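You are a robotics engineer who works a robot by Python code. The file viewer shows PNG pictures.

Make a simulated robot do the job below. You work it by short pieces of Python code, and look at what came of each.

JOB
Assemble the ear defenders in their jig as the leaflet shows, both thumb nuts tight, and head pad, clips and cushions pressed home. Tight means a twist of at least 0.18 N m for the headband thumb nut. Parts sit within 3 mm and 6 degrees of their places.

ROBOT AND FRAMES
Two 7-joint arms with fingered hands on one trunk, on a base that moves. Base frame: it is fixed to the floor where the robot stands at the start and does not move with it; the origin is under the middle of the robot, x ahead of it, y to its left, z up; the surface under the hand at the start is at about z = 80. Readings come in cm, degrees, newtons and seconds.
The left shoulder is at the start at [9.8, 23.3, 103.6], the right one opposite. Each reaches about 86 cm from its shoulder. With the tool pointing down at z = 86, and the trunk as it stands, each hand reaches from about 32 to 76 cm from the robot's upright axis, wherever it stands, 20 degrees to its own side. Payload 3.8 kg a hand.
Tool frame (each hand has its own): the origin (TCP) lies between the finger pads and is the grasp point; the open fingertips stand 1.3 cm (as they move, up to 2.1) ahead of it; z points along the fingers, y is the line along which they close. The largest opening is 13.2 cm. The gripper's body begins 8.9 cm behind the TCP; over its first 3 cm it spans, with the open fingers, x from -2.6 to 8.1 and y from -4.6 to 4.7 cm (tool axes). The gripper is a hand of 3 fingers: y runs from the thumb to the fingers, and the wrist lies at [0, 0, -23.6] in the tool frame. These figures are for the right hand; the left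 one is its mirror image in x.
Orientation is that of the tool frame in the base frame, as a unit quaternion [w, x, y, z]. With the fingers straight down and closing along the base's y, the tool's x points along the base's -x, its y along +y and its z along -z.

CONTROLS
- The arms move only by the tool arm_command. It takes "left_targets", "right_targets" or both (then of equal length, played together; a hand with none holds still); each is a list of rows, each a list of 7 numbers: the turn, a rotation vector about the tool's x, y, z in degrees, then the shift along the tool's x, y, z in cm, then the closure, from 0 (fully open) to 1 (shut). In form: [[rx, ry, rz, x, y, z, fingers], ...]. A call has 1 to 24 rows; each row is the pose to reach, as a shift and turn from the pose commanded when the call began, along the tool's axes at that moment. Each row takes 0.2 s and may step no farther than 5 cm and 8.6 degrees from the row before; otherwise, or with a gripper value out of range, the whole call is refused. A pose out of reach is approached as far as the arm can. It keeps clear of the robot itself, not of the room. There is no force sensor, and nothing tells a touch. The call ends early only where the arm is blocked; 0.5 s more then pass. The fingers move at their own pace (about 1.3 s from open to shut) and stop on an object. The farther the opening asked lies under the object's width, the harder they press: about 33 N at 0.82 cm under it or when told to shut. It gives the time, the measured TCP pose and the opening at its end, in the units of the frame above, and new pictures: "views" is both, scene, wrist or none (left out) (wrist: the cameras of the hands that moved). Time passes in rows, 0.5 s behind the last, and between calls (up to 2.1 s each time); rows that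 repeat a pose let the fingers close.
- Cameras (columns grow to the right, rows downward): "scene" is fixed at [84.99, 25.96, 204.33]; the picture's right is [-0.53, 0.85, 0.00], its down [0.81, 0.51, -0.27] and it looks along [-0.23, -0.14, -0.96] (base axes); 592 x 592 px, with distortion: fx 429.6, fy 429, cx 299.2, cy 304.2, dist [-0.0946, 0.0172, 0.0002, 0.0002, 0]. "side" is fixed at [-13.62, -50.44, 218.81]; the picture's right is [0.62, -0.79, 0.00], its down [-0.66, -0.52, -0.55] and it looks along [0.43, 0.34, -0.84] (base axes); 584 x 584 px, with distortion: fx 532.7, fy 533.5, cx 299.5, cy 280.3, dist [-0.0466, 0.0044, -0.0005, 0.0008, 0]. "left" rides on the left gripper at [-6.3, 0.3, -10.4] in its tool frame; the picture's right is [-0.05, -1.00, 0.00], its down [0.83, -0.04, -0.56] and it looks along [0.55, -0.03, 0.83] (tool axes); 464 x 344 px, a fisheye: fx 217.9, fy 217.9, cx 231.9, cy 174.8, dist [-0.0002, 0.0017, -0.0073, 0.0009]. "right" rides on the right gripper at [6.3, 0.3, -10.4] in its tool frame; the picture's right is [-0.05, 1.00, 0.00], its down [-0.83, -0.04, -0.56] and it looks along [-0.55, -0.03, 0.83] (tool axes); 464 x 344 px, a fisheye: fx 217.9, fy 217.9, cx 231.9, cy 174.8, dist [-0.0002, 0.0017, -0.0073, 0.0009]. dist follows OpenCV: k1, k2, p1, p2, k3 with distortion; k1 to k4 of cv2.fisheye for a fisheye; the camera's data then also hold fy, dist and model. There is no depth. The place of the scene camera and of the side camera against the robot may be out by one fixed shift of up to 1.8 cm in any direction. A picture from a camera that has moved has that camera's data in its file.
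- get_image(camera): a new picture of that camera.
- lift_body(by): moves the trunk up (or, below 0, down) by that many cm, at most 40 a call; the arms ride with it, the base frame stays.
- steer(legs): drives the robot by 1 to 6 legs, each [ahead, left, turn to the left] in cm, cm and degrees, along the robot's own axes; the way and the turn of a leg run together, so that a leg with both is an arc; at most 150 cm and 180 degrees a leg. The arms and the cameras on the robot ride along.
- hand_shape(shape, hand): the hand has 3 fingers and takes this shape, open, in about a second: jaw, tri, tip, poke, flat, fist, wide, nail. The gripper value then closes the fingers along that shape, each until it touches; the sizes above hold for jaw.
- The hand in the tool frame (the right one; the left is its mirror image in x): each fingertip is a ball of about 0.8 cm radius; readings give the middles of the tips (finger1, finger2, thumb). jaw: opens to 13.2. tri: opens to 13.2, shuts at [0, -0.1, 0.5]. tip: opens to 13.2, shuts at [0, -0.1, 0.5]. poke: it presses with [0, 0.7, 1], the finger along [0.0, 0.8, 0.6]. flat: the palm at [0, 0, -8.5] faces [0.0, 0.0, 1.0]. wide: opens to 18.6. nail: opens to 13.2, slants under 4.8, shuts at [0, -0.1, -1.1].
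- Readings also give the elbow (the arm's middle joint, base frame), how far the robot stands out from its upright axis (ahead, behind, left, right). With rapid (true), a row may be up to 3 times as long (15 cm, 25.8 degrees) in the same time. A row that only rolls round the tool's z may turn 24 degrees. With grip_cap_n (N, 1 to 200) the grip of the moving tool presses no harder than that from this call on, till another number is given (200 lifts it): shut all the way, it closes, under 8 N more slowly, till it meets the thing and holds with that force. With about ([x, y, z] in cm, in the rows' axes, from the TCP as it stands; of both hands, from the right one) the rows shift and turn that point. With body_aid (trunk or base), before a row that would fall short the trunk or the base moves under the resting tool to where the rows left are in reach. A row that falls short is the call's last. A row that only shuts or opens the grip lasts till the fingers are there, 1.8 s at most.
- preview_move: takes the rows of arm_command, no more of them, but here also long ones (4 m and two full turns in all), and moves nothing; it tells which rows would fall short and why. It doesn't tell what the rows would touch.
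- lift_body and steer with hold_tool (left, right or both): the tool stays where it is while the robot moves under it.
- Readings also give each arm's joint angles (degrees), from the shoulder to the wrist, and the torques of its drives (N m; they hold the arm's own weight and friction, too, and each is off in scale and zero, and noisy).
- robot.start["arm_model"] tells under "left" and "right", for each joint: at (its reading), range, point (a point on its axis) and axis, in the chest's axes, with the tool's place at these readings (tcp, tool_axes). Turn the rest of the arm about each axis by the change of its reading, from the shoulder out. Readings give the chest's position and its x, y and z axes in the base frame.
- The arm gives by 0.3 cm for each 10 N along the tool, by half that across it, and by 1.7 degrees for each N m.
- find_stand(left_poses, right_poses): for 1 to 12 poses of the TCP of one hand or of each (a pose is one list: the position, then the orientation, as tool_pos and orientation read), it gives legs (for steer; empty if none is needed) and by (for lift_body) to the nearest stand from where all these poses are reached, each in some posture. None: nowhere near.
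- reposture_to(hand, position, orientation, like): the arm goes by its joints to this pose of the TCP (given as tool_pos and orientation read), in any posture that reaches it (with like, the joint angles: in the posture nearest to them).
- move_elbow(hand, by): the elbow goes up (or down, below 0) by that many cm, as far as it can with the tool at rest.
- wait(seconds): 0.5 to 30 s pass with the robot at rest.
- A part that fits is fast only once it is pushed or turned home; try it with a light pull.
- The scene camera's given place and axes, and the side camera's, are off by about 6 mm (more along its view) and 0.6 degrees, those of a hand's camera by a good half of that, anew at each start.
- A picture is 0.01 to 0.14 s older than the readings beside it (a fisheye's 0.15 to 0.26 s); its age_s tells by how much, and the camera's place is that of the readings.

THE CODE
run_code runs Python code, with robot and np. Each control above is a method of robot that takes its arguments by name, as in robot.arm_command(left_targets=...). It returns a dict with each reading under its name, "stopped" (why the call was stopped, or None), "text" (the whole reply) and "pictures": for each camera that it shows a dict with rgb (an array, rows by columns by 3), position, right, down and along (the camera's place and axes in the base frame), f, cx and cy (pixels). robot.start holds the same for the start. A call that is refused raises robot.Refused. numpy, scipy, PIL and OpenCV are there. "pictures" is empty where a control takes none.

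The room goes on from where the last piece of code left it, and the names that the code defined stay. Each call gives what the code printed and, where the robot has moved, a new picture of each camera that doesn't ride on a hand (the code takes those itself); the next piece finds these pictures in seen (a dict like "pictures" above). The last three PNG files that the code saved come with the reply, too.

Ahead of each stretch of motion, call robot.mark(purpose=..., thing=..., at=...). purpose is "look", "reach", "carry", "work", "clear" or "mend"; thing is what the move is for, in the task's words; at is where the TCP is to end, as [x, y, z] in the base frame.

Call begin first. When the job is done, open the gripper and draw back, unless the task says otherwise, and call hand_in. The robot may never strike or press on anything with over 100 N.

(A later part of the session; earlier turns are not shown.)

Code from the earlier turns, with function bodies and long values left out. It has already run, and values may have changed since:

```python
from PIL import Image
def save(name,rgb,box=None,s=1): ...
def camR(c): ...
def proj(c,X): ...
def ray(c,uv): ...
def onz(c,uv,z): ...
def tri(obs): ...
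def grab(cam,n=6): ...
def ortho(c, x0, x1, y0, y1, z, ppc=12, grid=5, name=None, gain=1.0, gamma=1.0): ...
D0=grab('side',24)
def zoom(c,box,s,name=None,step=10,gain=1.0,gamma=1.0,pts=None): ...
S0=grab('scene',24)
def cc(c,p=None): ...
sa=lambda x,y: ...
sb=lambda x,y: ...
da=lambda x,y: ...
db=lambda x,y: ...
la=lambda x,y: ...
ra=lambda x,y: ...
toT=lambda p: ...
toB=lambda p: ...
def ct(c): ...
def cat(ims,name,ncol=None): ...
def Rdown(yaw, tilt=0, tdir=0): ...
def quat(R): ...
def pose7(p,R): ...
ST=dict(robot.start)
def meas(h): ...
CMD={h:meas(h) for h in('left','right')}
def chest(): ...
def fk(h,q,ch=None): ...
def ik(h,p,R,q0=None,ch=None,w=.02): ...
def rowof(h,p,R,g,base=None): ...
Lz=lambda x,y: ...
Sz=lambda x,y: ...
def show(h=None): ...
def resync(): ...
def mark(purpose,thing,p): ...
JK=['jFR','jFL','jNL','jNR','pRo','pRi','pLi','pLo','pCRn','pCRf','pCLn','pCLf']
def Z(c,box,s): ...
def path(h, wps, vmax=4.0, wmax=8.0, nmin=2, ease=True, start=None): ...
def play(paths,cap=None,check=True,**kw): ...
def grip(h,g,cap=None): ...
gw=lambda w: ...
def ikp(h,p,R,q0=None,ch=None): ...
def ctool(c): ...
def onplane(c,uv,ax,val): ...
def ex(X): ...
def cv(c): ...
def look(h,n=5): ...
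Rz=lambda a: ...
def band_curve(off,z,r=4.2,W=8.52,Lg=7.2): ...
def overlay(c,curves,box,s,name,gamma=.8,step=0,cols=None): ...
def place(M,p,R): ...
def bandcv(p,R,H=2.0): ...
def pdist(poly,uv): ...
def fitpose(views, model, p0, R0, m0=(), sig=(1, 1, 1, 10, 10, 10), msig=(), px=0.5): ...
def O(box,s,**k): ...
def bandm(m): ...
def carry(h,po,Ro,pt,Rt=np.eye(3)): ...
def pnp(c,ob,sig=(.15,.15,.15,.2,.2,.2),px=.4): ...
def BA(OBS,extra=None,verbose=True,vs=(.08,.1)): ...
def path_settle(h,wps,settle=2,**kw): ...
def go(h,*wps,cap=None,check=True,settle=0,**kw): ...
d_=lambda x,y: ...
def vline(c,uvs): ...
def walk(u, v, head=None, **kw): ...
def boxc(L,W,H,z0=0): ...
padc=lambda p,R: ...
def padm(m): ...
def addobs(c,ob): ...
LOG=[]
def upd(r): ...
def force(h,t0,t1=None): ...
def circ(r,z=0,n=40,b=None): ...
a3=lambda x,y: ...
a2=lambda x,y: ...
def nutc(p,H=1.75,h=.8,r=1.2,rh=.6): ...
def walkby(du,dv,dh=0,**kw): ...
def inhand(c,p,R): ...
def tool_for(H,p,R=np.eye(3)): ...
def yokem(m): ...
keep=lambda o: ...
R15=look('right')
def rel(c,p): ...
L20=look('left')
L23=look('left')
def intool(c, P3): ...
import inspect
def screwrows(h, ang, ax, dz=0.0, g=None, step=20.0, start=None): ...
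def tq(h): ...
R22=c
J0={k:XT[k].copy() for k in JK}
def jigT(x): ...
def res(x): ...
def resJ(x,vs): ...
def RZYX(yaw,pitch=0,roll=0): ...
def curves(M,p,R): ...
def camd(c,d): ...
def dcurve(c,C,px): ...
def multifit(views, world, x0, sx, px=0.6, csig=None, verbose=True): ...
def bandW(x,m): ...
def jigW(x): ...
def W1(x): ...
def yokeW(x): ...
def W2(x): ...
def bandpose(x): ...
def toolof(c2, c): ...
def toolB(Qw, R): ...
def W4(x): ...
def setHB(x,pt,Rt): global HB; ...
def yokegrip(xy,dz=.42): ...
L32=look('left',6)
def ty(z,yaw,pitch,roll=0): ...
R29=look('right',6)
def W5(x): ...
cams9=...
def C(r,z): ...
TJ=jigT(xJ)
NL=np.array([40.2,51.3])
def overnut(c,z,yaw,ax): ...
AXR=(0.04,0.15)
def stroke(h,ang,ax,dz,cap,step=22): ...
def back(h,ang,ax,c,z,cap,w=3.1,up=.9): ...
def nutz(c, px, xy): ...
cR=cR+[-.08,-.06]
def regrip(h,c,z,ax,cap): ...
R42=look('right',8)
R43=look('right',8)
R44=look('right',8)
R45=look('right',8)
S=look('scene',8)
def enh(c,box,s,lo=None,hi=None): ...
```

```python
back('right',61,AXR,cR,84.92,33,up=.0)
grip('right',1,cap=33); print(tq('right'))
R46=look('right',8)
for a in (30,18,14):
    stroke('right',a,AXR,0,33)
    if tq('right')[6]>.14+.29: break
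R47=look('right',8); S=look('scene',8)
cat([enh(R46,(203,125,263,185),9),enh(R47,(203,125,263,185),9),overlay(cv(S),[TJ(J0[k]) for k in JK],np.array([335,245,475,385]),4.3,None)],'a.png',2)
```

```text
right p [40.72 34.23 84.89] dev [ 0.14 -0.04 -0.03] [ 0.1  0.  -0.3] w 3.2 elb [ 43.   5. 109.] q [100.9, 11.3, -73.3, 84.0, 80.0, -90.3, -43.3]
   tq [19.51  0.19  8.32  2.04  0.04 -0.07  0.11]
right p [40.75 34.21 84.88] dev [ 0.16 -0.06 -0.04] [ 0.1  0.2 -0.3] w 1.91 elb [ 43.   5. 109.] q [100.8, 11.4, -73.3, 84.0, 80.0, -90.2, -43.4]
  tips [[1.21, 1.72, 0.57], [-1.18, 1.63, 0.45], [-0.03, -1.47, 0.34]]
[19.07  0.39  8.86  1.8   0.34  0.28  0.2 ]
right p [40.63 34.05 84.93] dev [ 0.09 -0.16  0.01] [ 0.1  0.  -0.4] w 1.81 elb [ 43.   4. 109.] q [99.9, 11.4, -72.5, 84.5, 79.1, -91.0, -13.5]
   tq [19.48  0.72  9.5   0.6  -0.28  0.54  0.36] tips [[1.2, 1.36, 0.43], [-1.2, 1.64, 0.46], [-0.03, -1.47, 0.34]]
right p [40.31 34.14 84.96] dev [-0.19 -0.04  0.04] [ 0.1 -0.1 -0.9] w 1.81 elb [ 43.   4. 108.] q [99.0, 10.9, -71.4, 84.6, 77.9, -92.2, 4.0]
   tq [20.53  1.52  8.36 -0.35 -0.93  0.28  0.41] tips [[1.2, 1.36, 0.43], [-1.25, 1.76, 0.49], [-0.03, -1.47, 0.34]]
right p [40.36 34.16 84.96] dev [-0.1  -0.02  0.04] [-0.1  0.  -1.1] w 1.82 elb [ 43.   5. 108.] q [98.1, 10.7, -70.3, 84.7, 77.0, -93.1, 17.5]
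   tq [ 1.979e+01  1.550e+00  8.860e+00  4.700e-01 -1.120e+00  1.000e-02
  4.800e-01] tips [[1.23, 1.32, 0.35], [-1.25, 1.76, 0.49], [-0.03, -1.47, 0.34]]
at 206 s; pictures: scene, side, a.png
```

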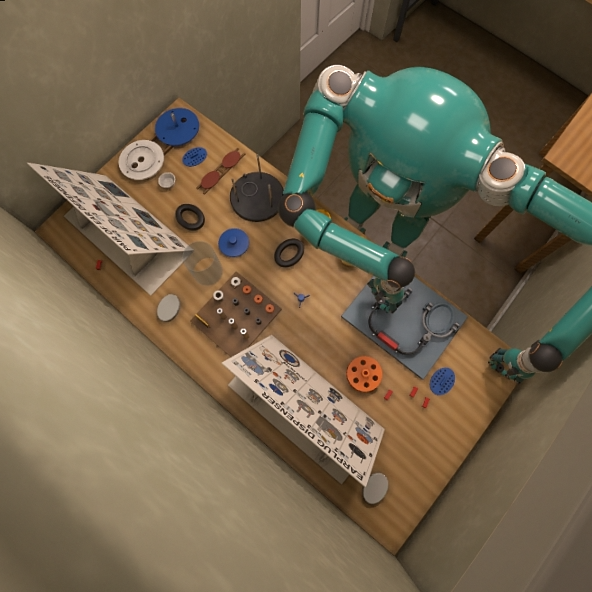

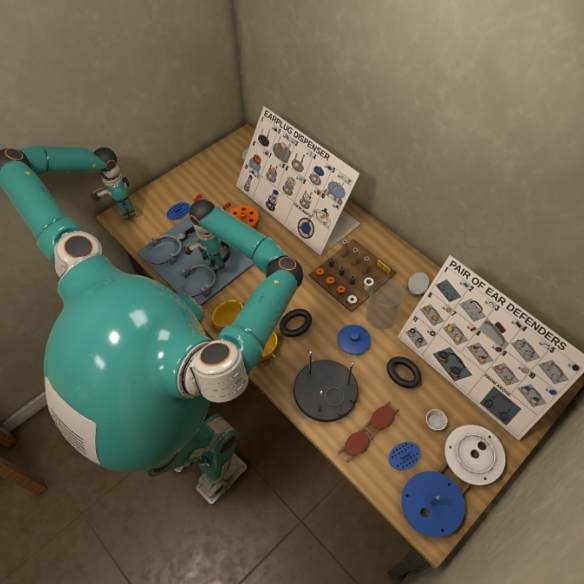

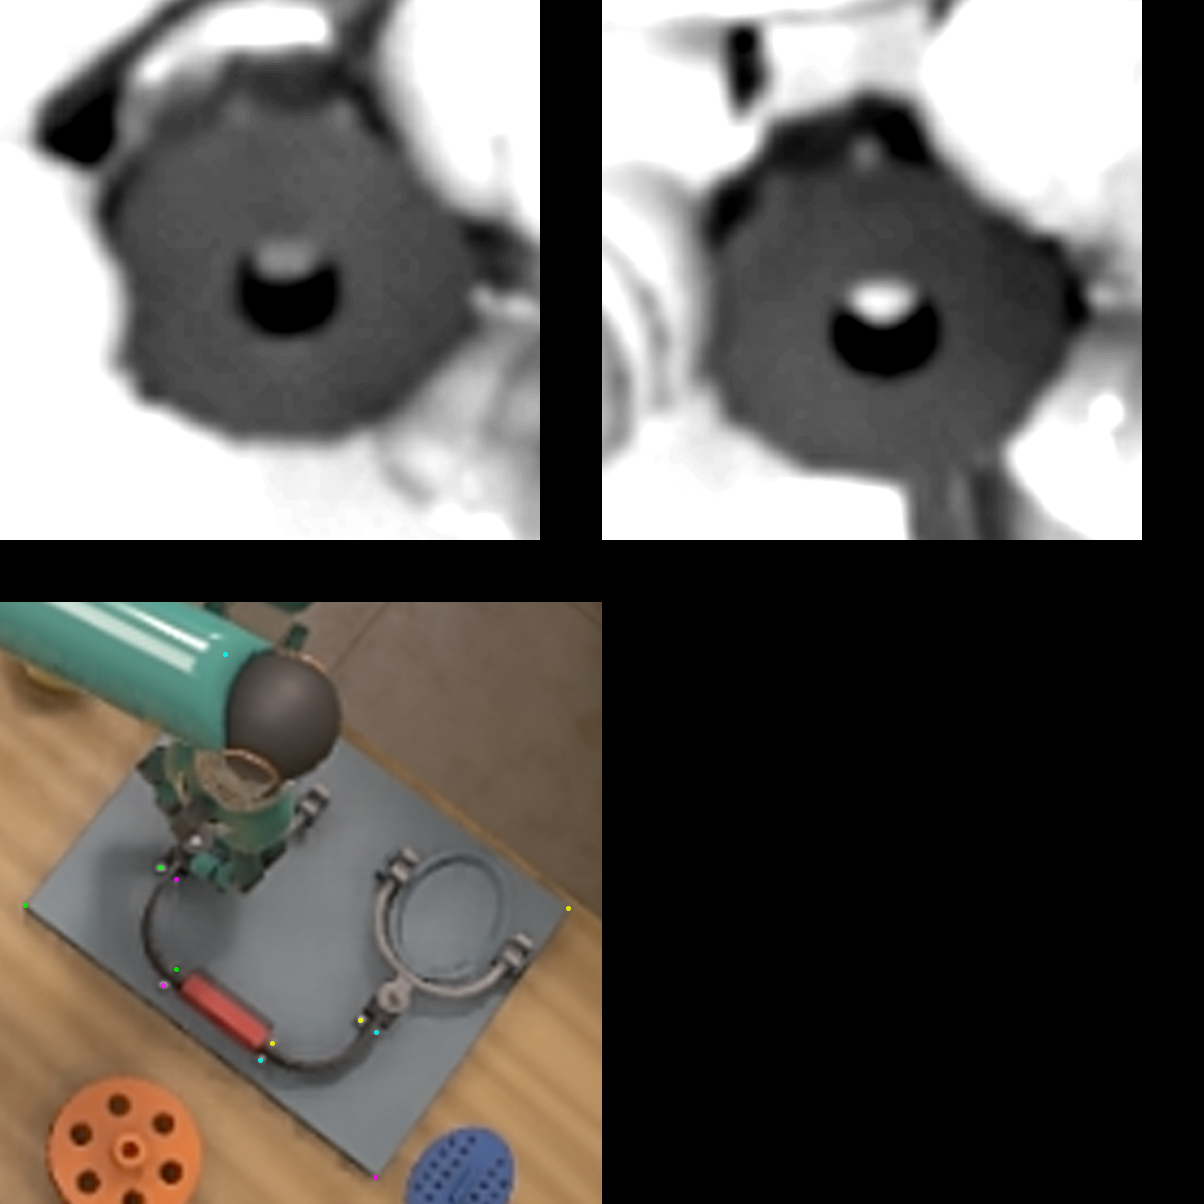

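```python
cat([zoom(R29,(255,25,395,145),5,None,gamma=.8),zoom(L20,(385,30,464,170),4.3,None,gamma=.8),zoom(L23,(385,25,464,135),5.4,None,gamma=.8),zoom(L32,(240,270,320,340),8,None,gamma=.8)],'a.png',2)
cat([zoom(S0,(290,205,375,285),7,None,gamma=.8),zoom(D0,(200,285,290,370),6.6,None,gamma=.8),zoom(R15,(0,0,464,344),1.4,None,gamma=.8,step=50),zoom(R22,(350,110,464,240),4.3,None,gamma=.8)],'b.png',2)
import glob; print(glob.glob('*.png'))
```

```text
['r.png', 'a.png', 'c.png', 's.png', 'l.png', 'b.png']
at 206 s; pictures: a.png, b.png
```

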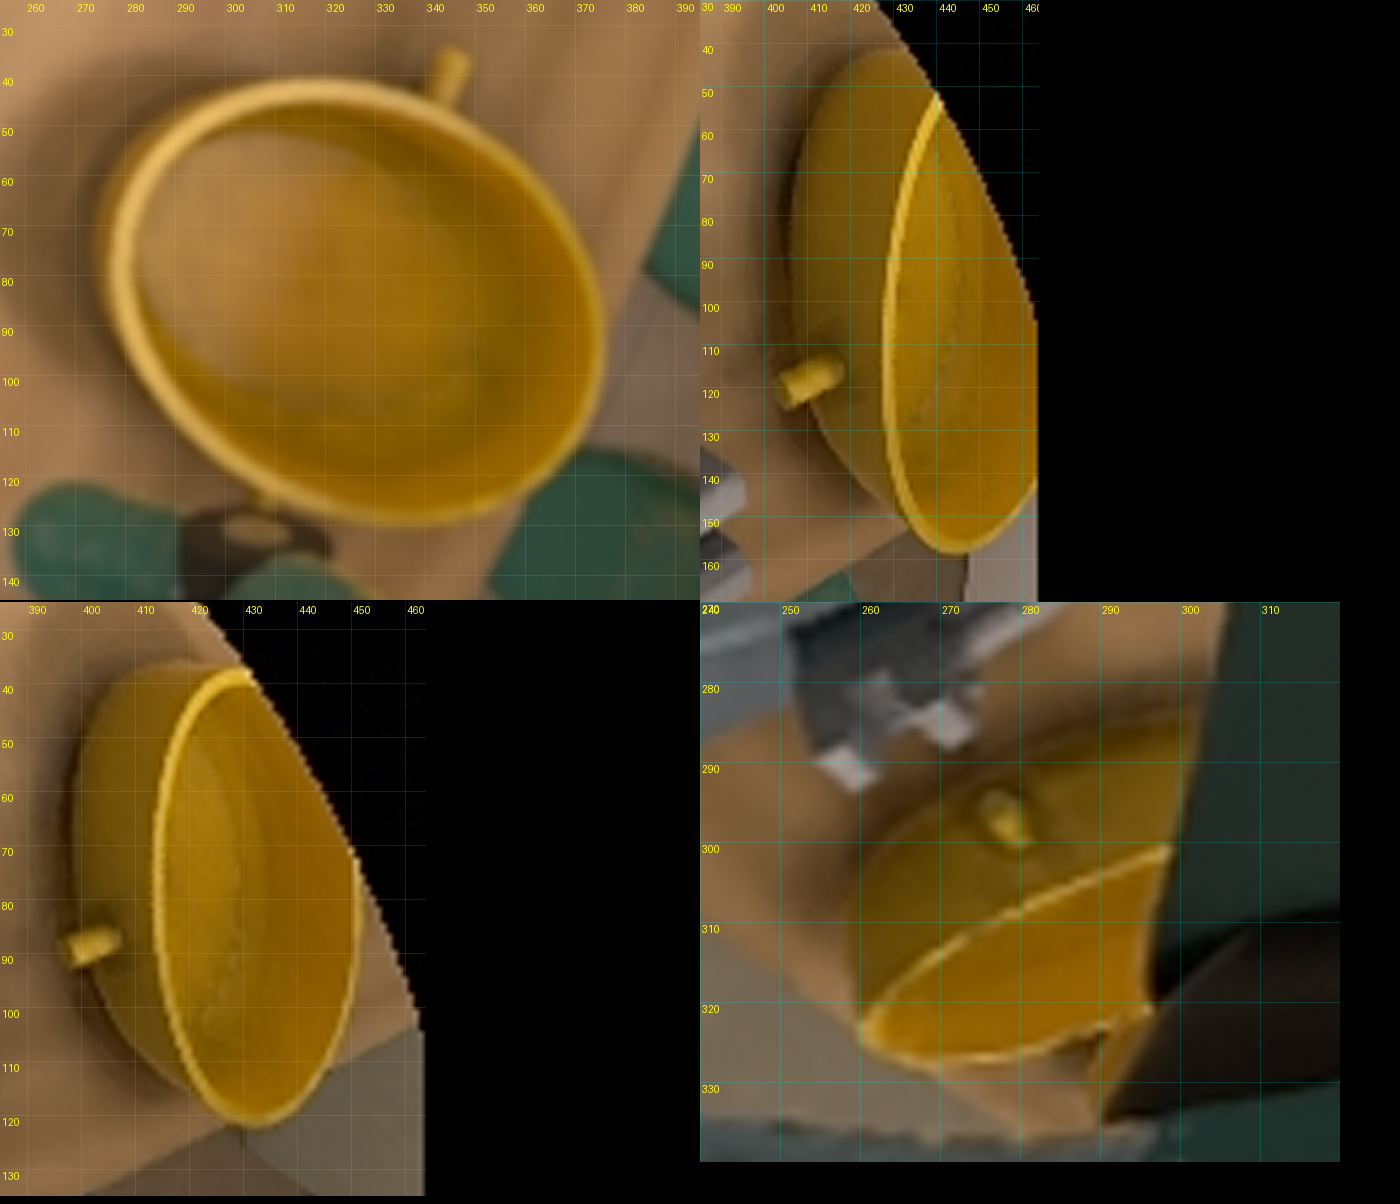

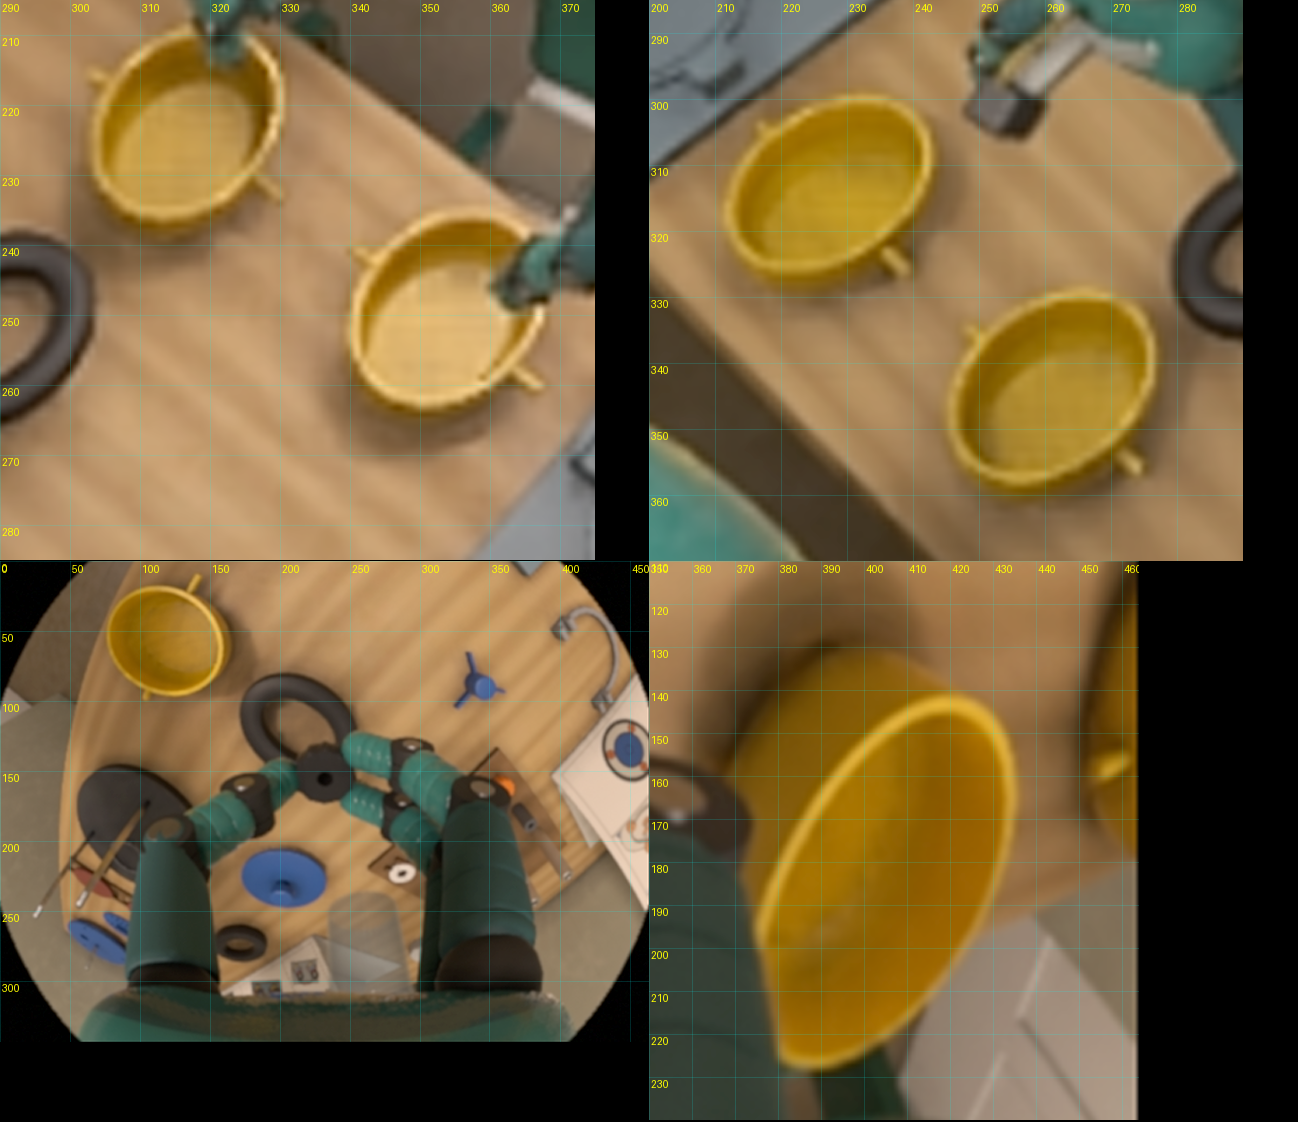

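```python
def ell(a,b,z,n=72): t=np.linspace(0,2*np.pi,n+1); return np.c_[a*np.cos(t),b*np.sin(t),z+0*t]
def cupm(m): a,b,h,L,hp=m; return dict(rim=ell(a,b,h),p=np.array([[0,L,hp]]),m=np.array([[0,-L,hp]]))
def putm(M,x,pre=''): R=RZYX(*x[3:6]); return {pre+k:np.array(v).reshape(-1,3)@R.T+x[:3] for k,v in M.items()}
def WC(x):
    M=cupm(x[:5]); W=putm(M,[x[5],x[6],80.07,x[7],0,0],'a'); W.update(putm(M,[x[8],x[9],80.07,x[10],0,0],'b')); W.update(J0); return W
def sh(L,dx=0,dy=0): return [(x-dx,y-dy) for x,y in L]
vs=[(cams9[2],O((255,25),5,arim=[(122,260),(150,170),(230,105),(320,89),(420,108),(510,165),(575,245),(601,340),(575,445),(500,505),(410,519),(310,500),(220,445),(150,350)],am=[(456,52)])),
(cv(L20),O((385,30),4.3,arim=sh([(937,102),(903,200),(888,320),(890,440),(915,525),(955,550),(1005,520)],700),ap=[(83,396)])),
(cv(L23),O((385,25),5.4,arim=sh([(235,672),(185,720),(160,830),(165,970),(205,1085),(255,1125),(320,1075),(355,960)],0,602),ap=[(68,351)])),
(cv(R22),O((350,110),4.3,arim=sh([(765,925),(810,820),(880,740),(950,702),(1000,730),(1010,810),(975,920),(900,1020),(820,1063)],649,560))),
(cv(S0),O((290,205),7,arim=[(356,330),(375,275),(425,228),(475,212),(520,350),(475,395),(425,408),(375,385)],am=[(353,252)],ap=[(540,385)],brim=[(97,140),(115,85),(170,38),(265,50),(281,95),(262,165),(210,210),(160,219),(112,195)],bm=[(92,73)],bp=[(280,195)])),
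(cv(D0),O((200,285),6.6,arim=sh([(729,205),(755,150),(810,110),(865,99),(915,120),(930,160),(905,215),(850,255),(790,267),(745,250)],649),am=sh([(905,272)],649),ap=sh([(760,125)],649),brim=sh([(951,410),(975,350),(1030,305),(1085,292),(1135,315),(1153,360),(1130,420),(1075,468),(1020,481),(970,460)],649),bm=sh([(1138,470)],649),bp=sh([(970,328)],649)))]
xC,camsC=multifit(vs,WC,[4.8,3.7,3.5,5.2,2,31.5,18.3,0,32,3.5,0],[1,1,1,1,1,1,1,10,1,1,10])
mC=xC[:5]
```

```text
right [ 0.03  0.03 -0.   -0.05 -0.02 -0.02] arim[-0.1] arim[-0.1] arim[0.3] arim[0.1] arim[0.1] arim[-0.5] arim[-0.4] arim[-0.4] arim[0.5] arim[0.6] arim[0.1] arim[0.2] arim[-0.3] arim[-1.4] am[0.6, 0.7]
left [ 0.08  0.01  0.03 -0.05  0.05  0.03] arim[-0.1] arim[-0.1] arim[-0.2] arim[0.1] arim[0.2] arim[-0.1] arim[-0.7] ap[-0.1, -0.2]
left [-0.03 -0.03  0.01 -0.04  0.01 -0.  ] arim[0.1] arim[0.1] arim[0.0] arim[-0.0] arim[-0.4] arim[0.5] arim[0.1] arim[-0.2] ap[0.1, 0.1]
right [-0.02  0.06 -0.04  0.    0.05 -0.02] arim[-0.1] arim[0.1] arim[-0.9] arim[0.1] arim[0.8] arim[-0.1] arim[-0.8] arim[-0.4] arim[0.4]
scene [-0.12 -0.17  0.   -0.    0.    0.  ] arim[-0.2] arim[-0.3] arim[-0.2] arim[0.3] arim[-0.5] arim[0.4] arim[0.6] arim[0.1] am[0.4, -0.4] ap[-0.1, 0.9] brim[-0.2] brim[0.2] brim[0.2] brim[0.2] brim[-0.0] brim[0.5] brim[0.6] brim[0.4] brim[0.0] bm[0.2, 0.2] bp[0.4, 0.3]
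side [-0.11 -0.07 -0.   -0.    0.    0.01] arim[-0.1] arim[0.2] arim[0.3] arim[0.1] arim[-0.2] arim[0.2] arim[0.3] arim[0.1] arim[-0.2] arim[-0.3] am[0.3, -0.1] ap[0.1, 0.2] brim[-0.0] brim[0.2] brim[0.2] brim[0.2] brim[-0.3] brim[0.2] brim[0.3] brim[0.5] brim[0.3] brim[-0.3] bm[0.5, 0.2] bp[-0.2, 0.1]
x [ 4.91  3.63  3.58  5.13  2.2  32.53 18.26  0.1  33.13  4.02  4.85] 
sd [0.03 0.03 0.1  0.05 0.13 0.09 0.08 0.42 0.11 0.11 1.03]
at 206 s; pictures: none, as the robot has not moved
```

```python
grip('right',gw(3.4))
L37=look('left',6)
c=cv(L37); P=np.ravel(onz(c,(221.0,162.0),81.76)); p,R=L37['tool']; print('nut2 in tool',R.T@(P-p), ST['left_fingertips'])
AXL=(0.0,0.17)
pr,Rr=CMD['right']; pl,Rl=CMD['left']
mark('carry','left thumb nut to its stud',np.r_[NL,88.6])
A=path('right',[(pr+[0,0,3.5],Rr,None,1.5),([38,24,92],Rdown(-35),gw(6)),([33.3,6,92],Rdown(-82),gw(11.5)),([33.15,4.1,90],Rdown(-85.2),gw(11.8))])
B=path('left',[(pl+[0,0,3],Rl,None,1.5),([35.5,66,89.5],Rdown(178),None),([39.6,53,89.5],Rdown(193),None),(*overnut(NL+[.15,0],88.6,195,AXL),None)],vmax=3.3)
n=max(len(A),len(B))+2; print(len(A),len(B))
play({'right':A+[A[-1]]*(n-len(A)),'left':B}); show()
L38=look('left',8); R48=look('right',8); S=look('scene',8)
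a=overlay(cv(L38),[np.r_[NL,84.15],np.r_[NL,83.0]+circ(1.09,0,30)]+[TJ(J0[k]) for k in JK],np.array([140,50,320,200]),5,'a.png',gamma=.7,step=10)
overlay(cv(R48),list(WC(xC).values())[:6],np.array([0,0,464,344]),2.2,'b.png')
overlay(cv(S),[TJ(J0[k]) for k in JK],np.array([335,245,475,385]),6,'c.png')
```

```text
right p [40.54 34.12 84.82] dev [ 0.08 -0.05 -0.1 ] [-0.1 -0.1 -0. ] w 3.57 elb [ 43.   4. 108.] q [98.0, 10.6, -70.2, 84.4, 76.8, -93.1, 18.4]
  tips [[1.23, 2.49, 0.51], [-1.23, 2.53, 0.44], [-0.1, -2.59, 0.41]]
nut2 in tool [-0.00927864  0.16718521  0.15562276] [[-1.27, 1.64, 0.64], [1.26, 1.63, 0.47], [0.02, -1.75, 0.5]]
14 11
NOT MOVED: right hand would fall short: row 13, 14, 15, 16 (row 13: joint 4, 6 at its end (1 is at the shoulder); short by 1.8 cm and 4.0 degrees; another posture of the arm reaches the last pose; with body_aid the robot looks for a place from which the rows are in reach)
left fingertips at the last pose, as now bent (base frame): [[46.1, 43.4, 87.9], [48.5, 43.8, 88.0], [46.9, 47.0, 88.0]]
right fingertips at the last pose, as now bent (base frame): [[36.0, 0.3, 89.5], [35.9, -2.1, 89.5], [30.9, -0.6, 89.6]]
Traceback (most recent call last):
  File "code136", line 10, in <module>
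    play({'right':A+[A[-1]]*(n-len(A)),'left':B}); show()
    ~~~~^^^^^^^^^^^^^^^^^^^^^^^^^^^^^^^^^^^^^^^^^
  File "code14", line 34, in play
    if 'every row is in reach' not in t: print('NOT MOVED:',t); raise RuntimeError('reach')
                                                                ^^^^^^^^^^^^^^^^^^^^^^^^^^^
RuntimeError: reach
at 207 s; pictures: scene, side
```

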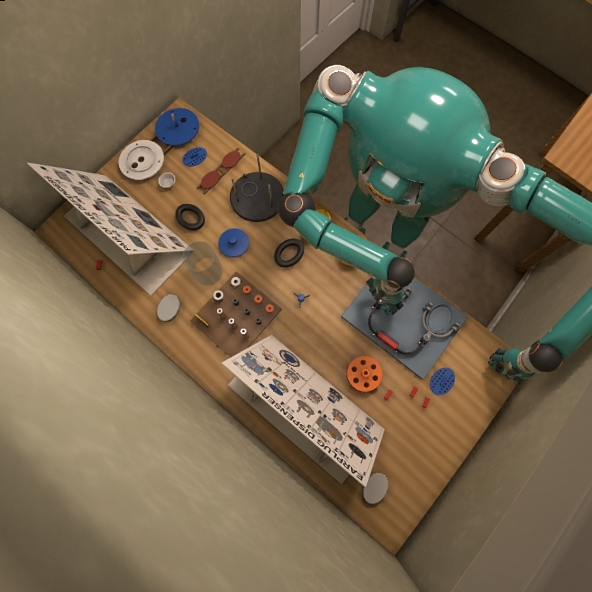

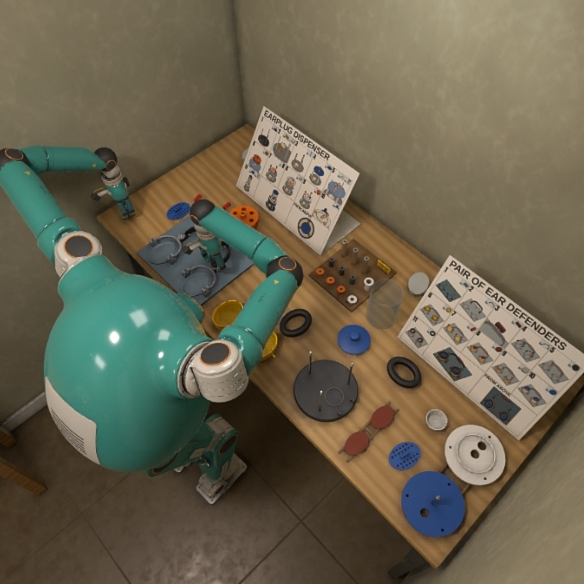

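```python
def prev(h,*wps):
    P=path(h,wps,vmax=4.5,wmax=8); rows=[rowof(h,*x) for x in P]
    if len(rows)>24: idx=np.unique(np.linspace(0,len(rows)-1,24).round().astype(int)); rows=[rows[i] for i in idx]
    t=robot.preview_move(**{h+'_targets':rows})['text']; return t.split('\n')[0][:230]
up=(CMD['right'][0]+[0,0,6],CMD['right'][1])
for nm,p,y in [('cup1',[32.5,18.3,84],-90),('cup1b',[32.5,18.3,84],90),('Rnest',[32.5,34,85],-90),('Rnest',[32.5,34,85],0),('Lnest',[32.2,51,85],-90),('Lnest',[32.2,51,85],0),('Lnest',[32.2,51,90],90),('cup2',[33.1,4,83.5],-85),('cup2',[33.1,4,83.5],95),('damp',[42,-33.5,81],0),('damp',[33,-33.5,81],0),('grille',[39,-44,81],0),('cush',[56.5,-29,81],0),('cush',[45,3.5,81],0)]:
    print('R',nm,y,prev('right',up,(np.array(p)+[0,0,6],Rdown(y)),(p,Rdown(y))))
up=(CMD['left'][0]+[0,0,8],CMD['left'][1])
for nm,p,y in [('cup2',[33.1,4,83.5],95),('cup1',[32.5,18.3,83.5],90),('Rnest',[32.5,34,85],90),('Lnest',[32.2,51,85],90)]:
    print('L',nm,y,prev('left',up,(np.array(p)+[0,0,6],Rdown(y)),(p,Rdown(y))))
am=robot.start['arm_model']; print([(j['range']) for j in am['right']['joints']] if 'joints' in am['right'] else am['right'].keys())
```

```text
R cup1 -90 every row is in reach
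R cup1b 90 every row is in reach
R Rnest -90 every row is in reach
R Rnest 0 every row is in reach
R Lnest -90 right hand would fall short: row 13, 14 (row 13: joint 2 at its end (1 is at the shoulder); short by 0.6 cm and 0.0 degrees; the last pose is in reach with the trunk moved by -5.0 cm; with body_aid the robot looks for a place from
R Lnest 0 right hand would fall short: row 10, 11 (row 10: joint 2 at its end (1 is at the shoulder); short by 1.3 cm and 1.0 degrees; the last pose is in reach with the trunk moved by -5.0 cm; with body_aid the robot looks for a place from
R Lnest 90 every row is in reach
R cup2 -85 right hand would fall short: row 11, 12, 13, 14 (row 11: joint 4 at its end (1 is at the shoulder); short by 1.9 cm and 6.0 degrees; the last pose is in reach with the trunk moved by -20.0 cm; with body_aid the robot looks for a p
R cup2 95 right hand would fall short: row 13, 14, 15, 16, 17 (row 13: joint 4 at its end (1 is at the shoulder); short by 0.7 cm and 2.0 degrees; the last pose is in reach with the trunk moved by -20.0 cm; with body_aid the robot looks for
R damp 0 every row is in reach
R damp 0 right hand would fall short: row 13, 14, 15, 16, 17, 18, 19, 20, 21, 22, 23, 24 (row 13: joint 4, 6 at its end (1 is at the shoulder); short by 4.6 cm and 1.0 degrees; another posture of the arm reaches the last pose; with body_ai
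R grille 0 every row is in reach
R cush 0 every row is in reach
R cush 0 every row is in reach
L cup2 95 left hand would fall short: row 20, 21, 22, 23, 24 (row 20: the arm would meet the other arm; short by 2.2 cm and 3.0 degrees; the last pose is in reach with the trunk moved by -30.0 cm; with body_aid the robot looks for a place f
L cup1 90 every row is in reach
L Rnest 90 every row is in reach
L Lnest 90 every row is in reach
dict_keys(['at', 'range', 'point', 'axis', 'slides', 'tcp', 'tool_axes'])
at 207 s; pictures: scene, side
```

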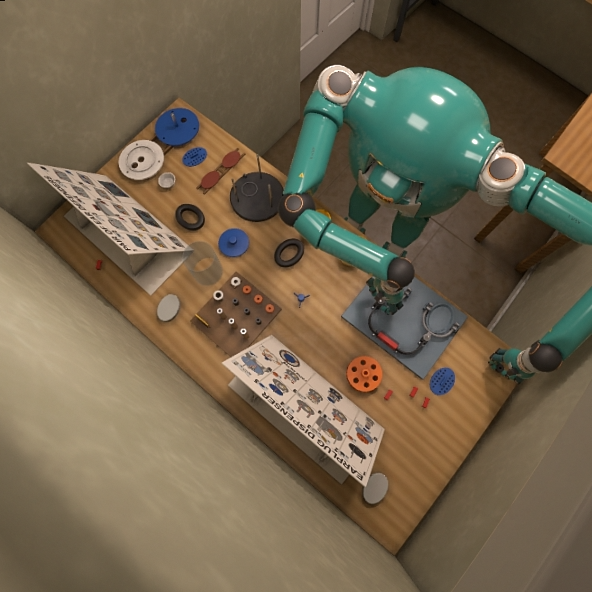

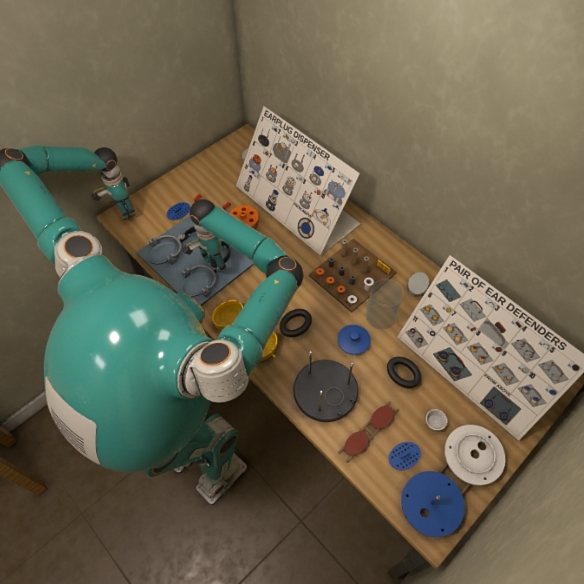

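```python
pr,Rr=CMD['right']; pl,Rl=CMD['left']
mark('carry','left thumb nut to its stud',np.r_[NL,88.6])
A=path('right',[(pr+[0,0,3.5],Rr,None,1.5),([37,26,90.5],Rdown(-50),gw(7)),([32.55,18.3,89],Rdown(-90),gw(11.8))])
B=path('left',[(pl+[0,0,3],Rl,None,1.5),([35.5,66,89.5],Rdown(178),None),([39.6,53,89.5],Rdown(193),None),(*overnut(NL+[.15,0],88.6,195,AXL),None)],vmax=3.)
n=max(len(A),len(B))+2; print(len(A),len(B))
play({'right':A+[A[-1]]*(n-len(A)),'left':B}); show()
L38=look('left',8); R48=look('right',8); S=look('scene',8)
a=overlay(cv(L38),[np.r_[NL,84.15],np.r_[NL,83.0]+circ(1.09,0,30)]+[TJ(J0[k]) for k in JK],np.array([140,50,320,200]),5,'a.png',gamma=.7,step=10)
overlay(cv(R48),list(WC(xC).values())[:6],np.array([0,0,464,344]),2.2,'b.png')
overlay(cv(S),[TJ(J0[k]) for k in JK],np.array([335,245,475,385]),6,'c.png')
```

```text
14 12
left p [40.19 51.36 88.53] dev [-0.11 -0.11 -0.07] [0.1 0.1 0.1] w 1.55 elb [ 18.  69. 123.] q [109.5, 90.9, -100.6, 122.0, -84.4, 68.9, 148.4]
right p [32.5  18.3  88.89] dev [-0.05 -0.   -0.11] [ 0.2 -0.  -0.3] w 11.7 elb [ 46.  -9. 110.] q [95.2, 34.0, -68.6, 129.1, 84.3, -96.5, 121.8]
base [ 4.4 14.6] 0.2 chest [  6.1  15.1 113.5] [0.9463, -0.0017, -0.3234] [-43.2, 4.9] t 210.6
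at 211 s; pictures: scene, side, a.png, b.png, c.png
```

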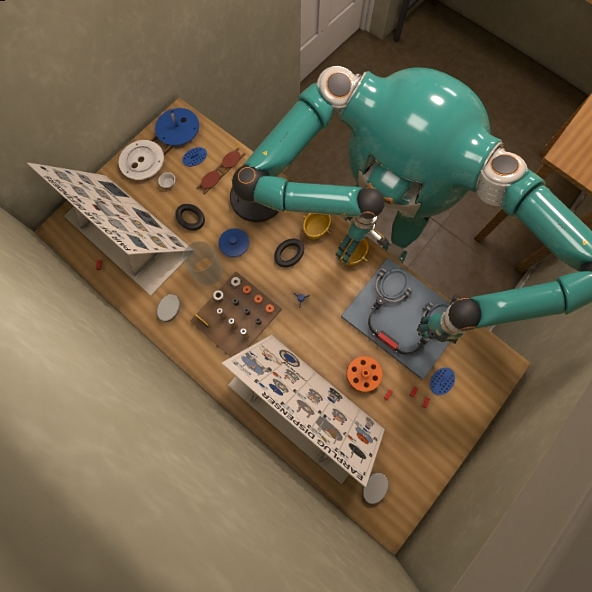

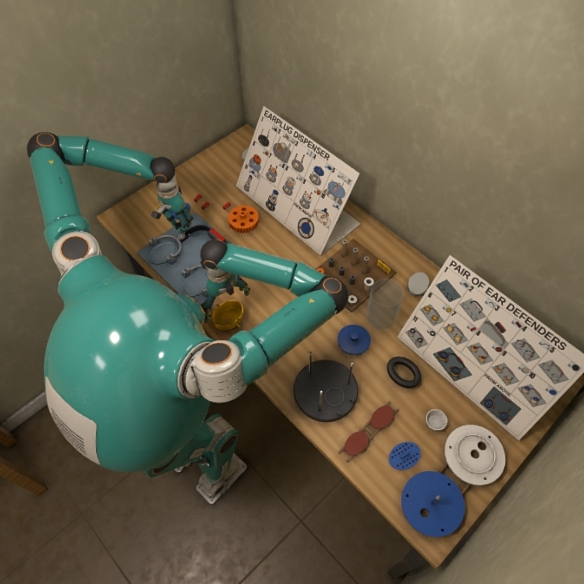

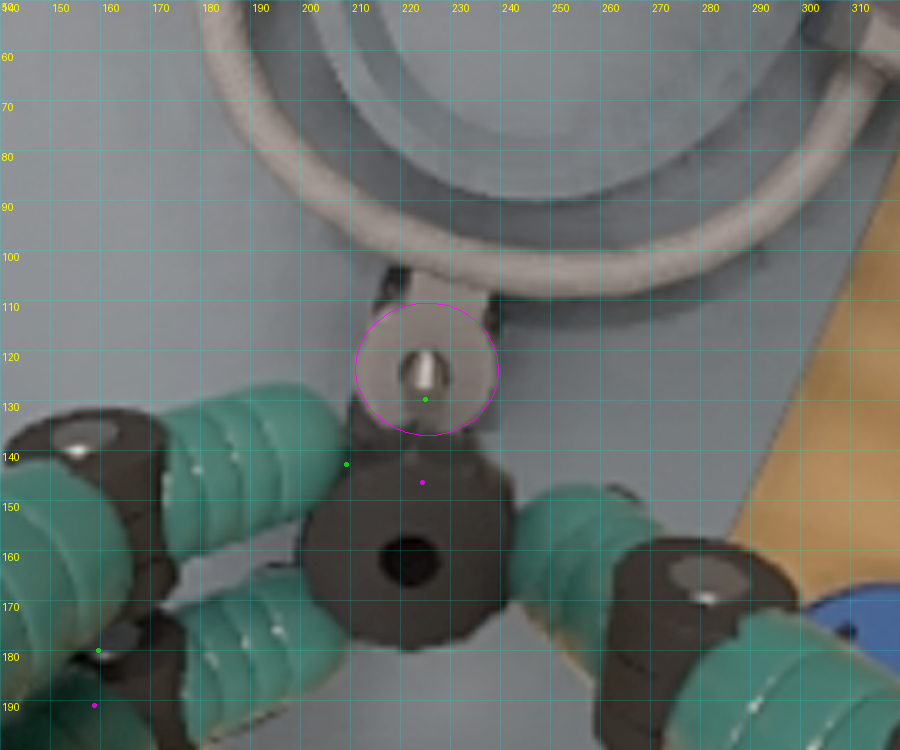

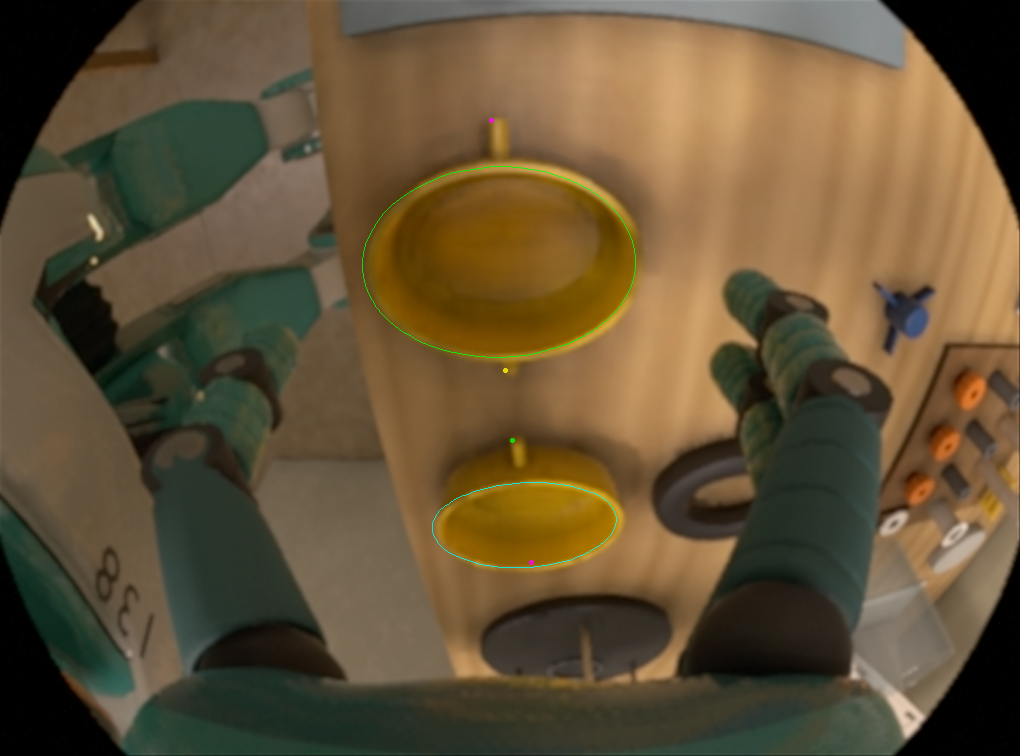

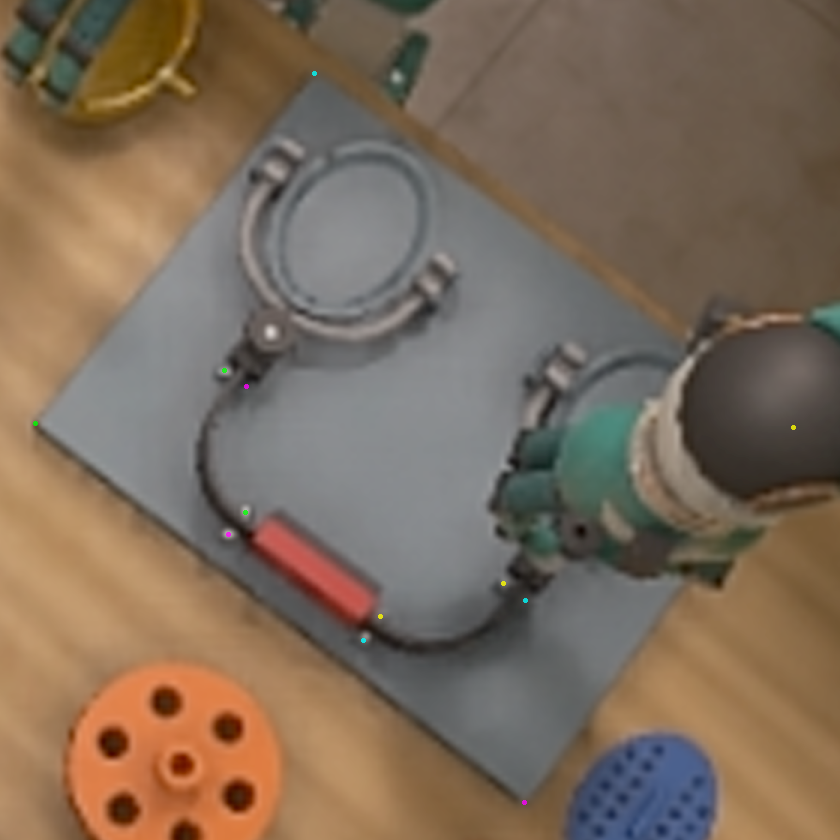

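```python
def tloc(c,px,ztool):
    p,R=c['tool']; cc=cv(c); P=np.ravel(onplane(cc,px,p+R[:,2]*ztool,R[:,2])); return R.T@(P-p)
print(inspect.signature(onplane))
zoom(L38,(200,100,250,185),12,'a.png',gamma=.5,step=5)
print('nut',tloc(L38,(222.0,162.1),.16)); 
for z in (5.43,5.53,5.63): print('eye',tloc(L38,(225.1,124.7),z))
print('tip',tloc(L38,(225,130.5),4.38))
```

```text
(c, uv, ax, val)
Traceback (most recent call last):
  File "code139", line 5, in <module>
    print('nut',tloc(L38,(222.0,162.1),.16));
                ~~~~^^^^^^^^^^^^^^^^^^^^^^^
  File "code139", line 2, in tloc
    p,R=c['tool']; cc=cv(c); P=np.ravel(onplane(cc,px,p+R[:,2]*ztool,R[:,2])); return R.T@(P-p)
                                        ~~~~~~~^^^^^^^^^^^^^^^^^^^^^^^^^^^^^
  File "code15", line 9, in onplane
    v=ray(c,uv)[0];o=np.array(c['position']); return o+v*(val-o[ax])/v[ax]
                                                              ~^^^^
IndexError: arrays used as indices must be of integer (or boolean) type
at 211 s; pictures: a.png
```

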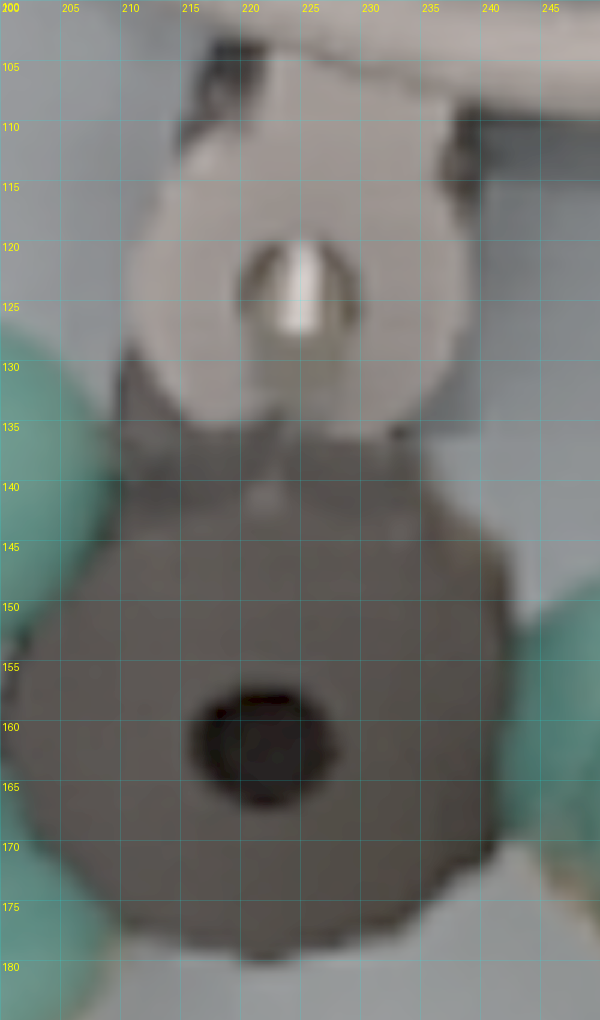

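```python
def tloc(c,px,ztool):
    p,R=c['tool']; cc=cv(c); o=R.T@(np.array(cc['position'])-p); v=R.T@ray(cc,px)[0]; return o+v*(ztool-o[2])/v[2]
print('nut',tloc(L38,(221.8,162.1),.16)); 
for z in (5.43,5.53,5.63): print('eye',tloc(L38,(224.8,124.7),z))
for z in (4.28,4.38): print('tip',tloc(L38,(224.6,131.3),z))
# scale check of depths from known radii
for nm,a,b,z in [('nut',(200.3,161),(242.6,162),.16),('eye',(210.8,124),(239.2,124),5.53)]:
    print(nm,np.linalg.norm(tloc(L38,a,z)-tloc(L38,b,z)))
```

```text
nut [-0.00222897  0.12303071  0.16      ]
eye [-0.18692413  0.10196912  5.43      ]
eye [-0.14860765  0.10334     5.53      ]
eye [-0.11029117  0.10471088  5.63      ]
tip [-0.11959905  0.08309908  4.28      ]
tip [-0.07776628  0.08444847  4.38      ]
nut 2.338408233341196
eye 2.171994235848956
at 211 s; pictures: none, as the robot has not moved
```

```python
p,R=CMD['left']; p=p+R@np.array([-.10,-.03,0]); AXL=(0.0,0.14)
mark('work','left thumb nut onto its stud',np.r_[p[:2],85.5])
go('left',(np.r_[p[:2],86.35],R,1,1.2),settle=2,cap=9); t0l=tq('left')
L39=look('left',8)
zoom(L39,(190,100,260,185),11,'a.png',gamma=.45,step=5)
```

```text
left p [40.16 51.33 86.17] dev [-0.05 -0.13 -0.18] [0.1 0.1 0.1] w 1.55 elb [ 19.  68. 122.] q [106.8, 89.5, -101.5, 121.7, -87.0, 66.2, 149.5]
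at 212 s; pictures: scene, side, a.png
```

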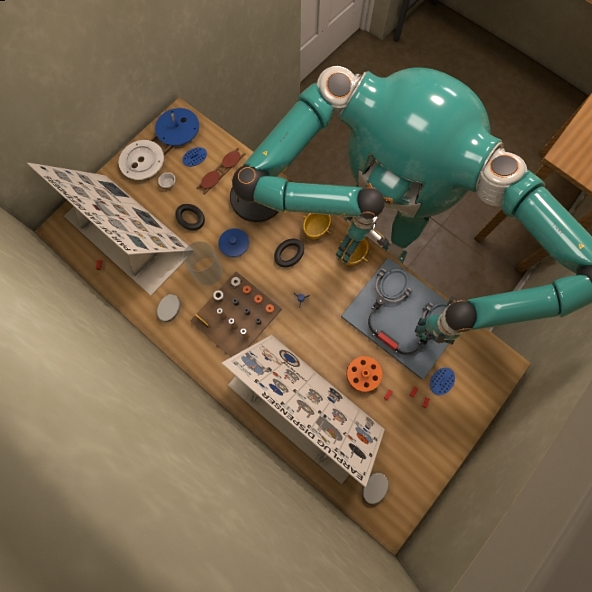

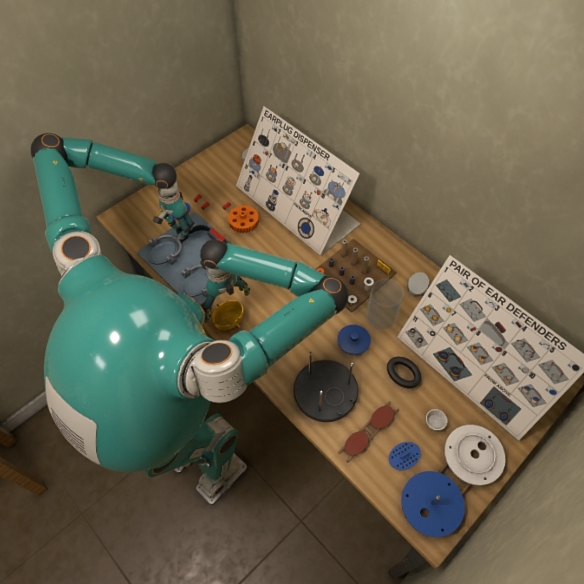

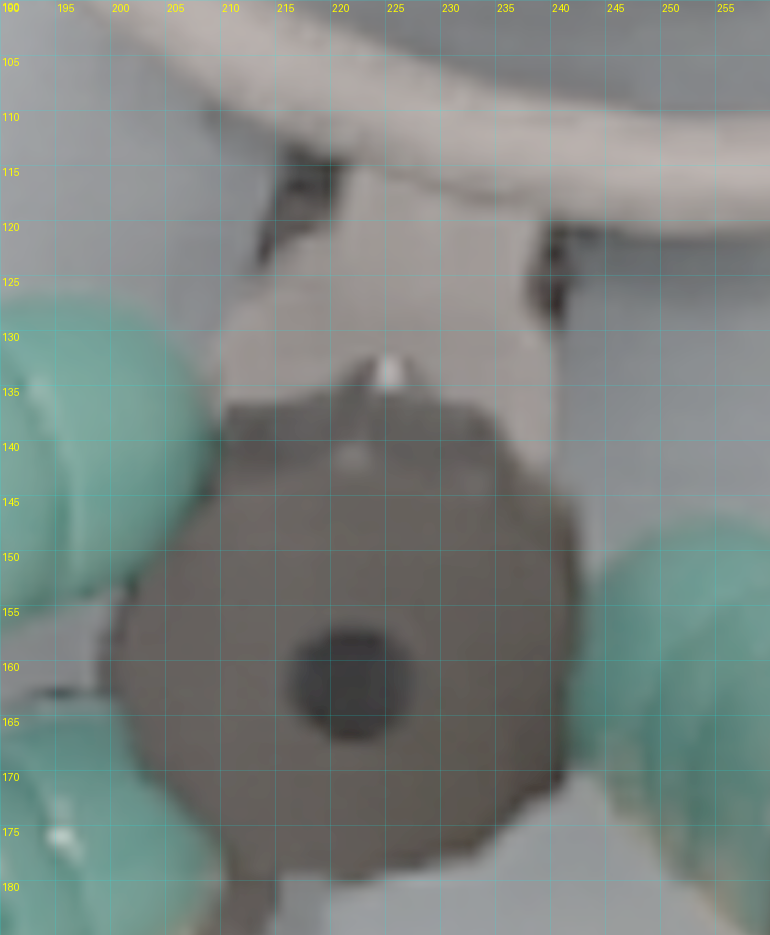

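```python
e=tloc(L39,(225.0,137.2),3.22); print(e, tloc(L39,(221.9,162.1),.16))
p,R=CMD['left']; d=np.clip(e[:2]-[0.0,0.12],-.1,.1); p=p+R@np.r_[d,0]; print(d)
go('left',(np.r_[p[:2],85.75],R,1,.3),cap=9); print(force('left',t0l).round(1))
for i in range(3):
    if force('left',t0l)[2]>2.5: break
    p,R=CMD['left']; go('left',(p+[0,0,-.17],R,1),cap=9); print(force('left',t0l).round(1),tq('left'))
L40=look('left',8)
zoom(L40,(190,100,260,185),11,'a.png',gamma=.45,step=5)
```

```text
[-0.13374078  0.02767484  3.22      ] [-0.00247681  0.11751526  0.16      ]
[-0.1        -0.09232516]
left p [40.06 51.5  85.78] dev [-0.02 -0.03  0.03] [0.1 0.1 0.1] w 1.55 elb [ 18.  69. 121.] q [106.0, 89.3, -101.7, 121.6, -87.8, 65.5, 149.6]
[-0.2 -0.2  0. ]
left p [40.1  51.59 85.52] dev [ 0.02  0.06 -0.06] [0.1 0.1 0.1] w 1.55 elb [ 19.  68. 121.] q [105.9, 89.3, -101.7, 121.6, -87.9, 65.3, 149.7]
[ 0.2 -0.2 -1. ] [ 8.8   2.94  6.69 -0.7  -0.03  0.01 -0.16]
left p [40.02 51.51 85.38] dev [-0.06 -0.03 -0.03] [0.1 0.1 0.1] w 1.55 elb [ 19.  68. 121.] q [105.6, 89.2, -101.8, 121.7, -88.3, 65.0, 149.9]
[ 0.7  0.7 -0.9] [ 8.46  2.62  6.95 -0.85  0.27 -0.04 -0.22]
left p [40.06 51.58 85.2 ] dev [-0.02  0.05 -0.04] [0.1 0.1 0.1] w 1.64 elb [ 19.  68. 121.] q [105.4, 89.1, -101.8, 121.6, -88.3, 65.0, 149.8]
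[-0.   0.6  1.1] [ 8.06  3.27  6.29 -0.4   0.09 -0.29 -0.2 ]
at 215 s; pictures: scene, side, a.png
```

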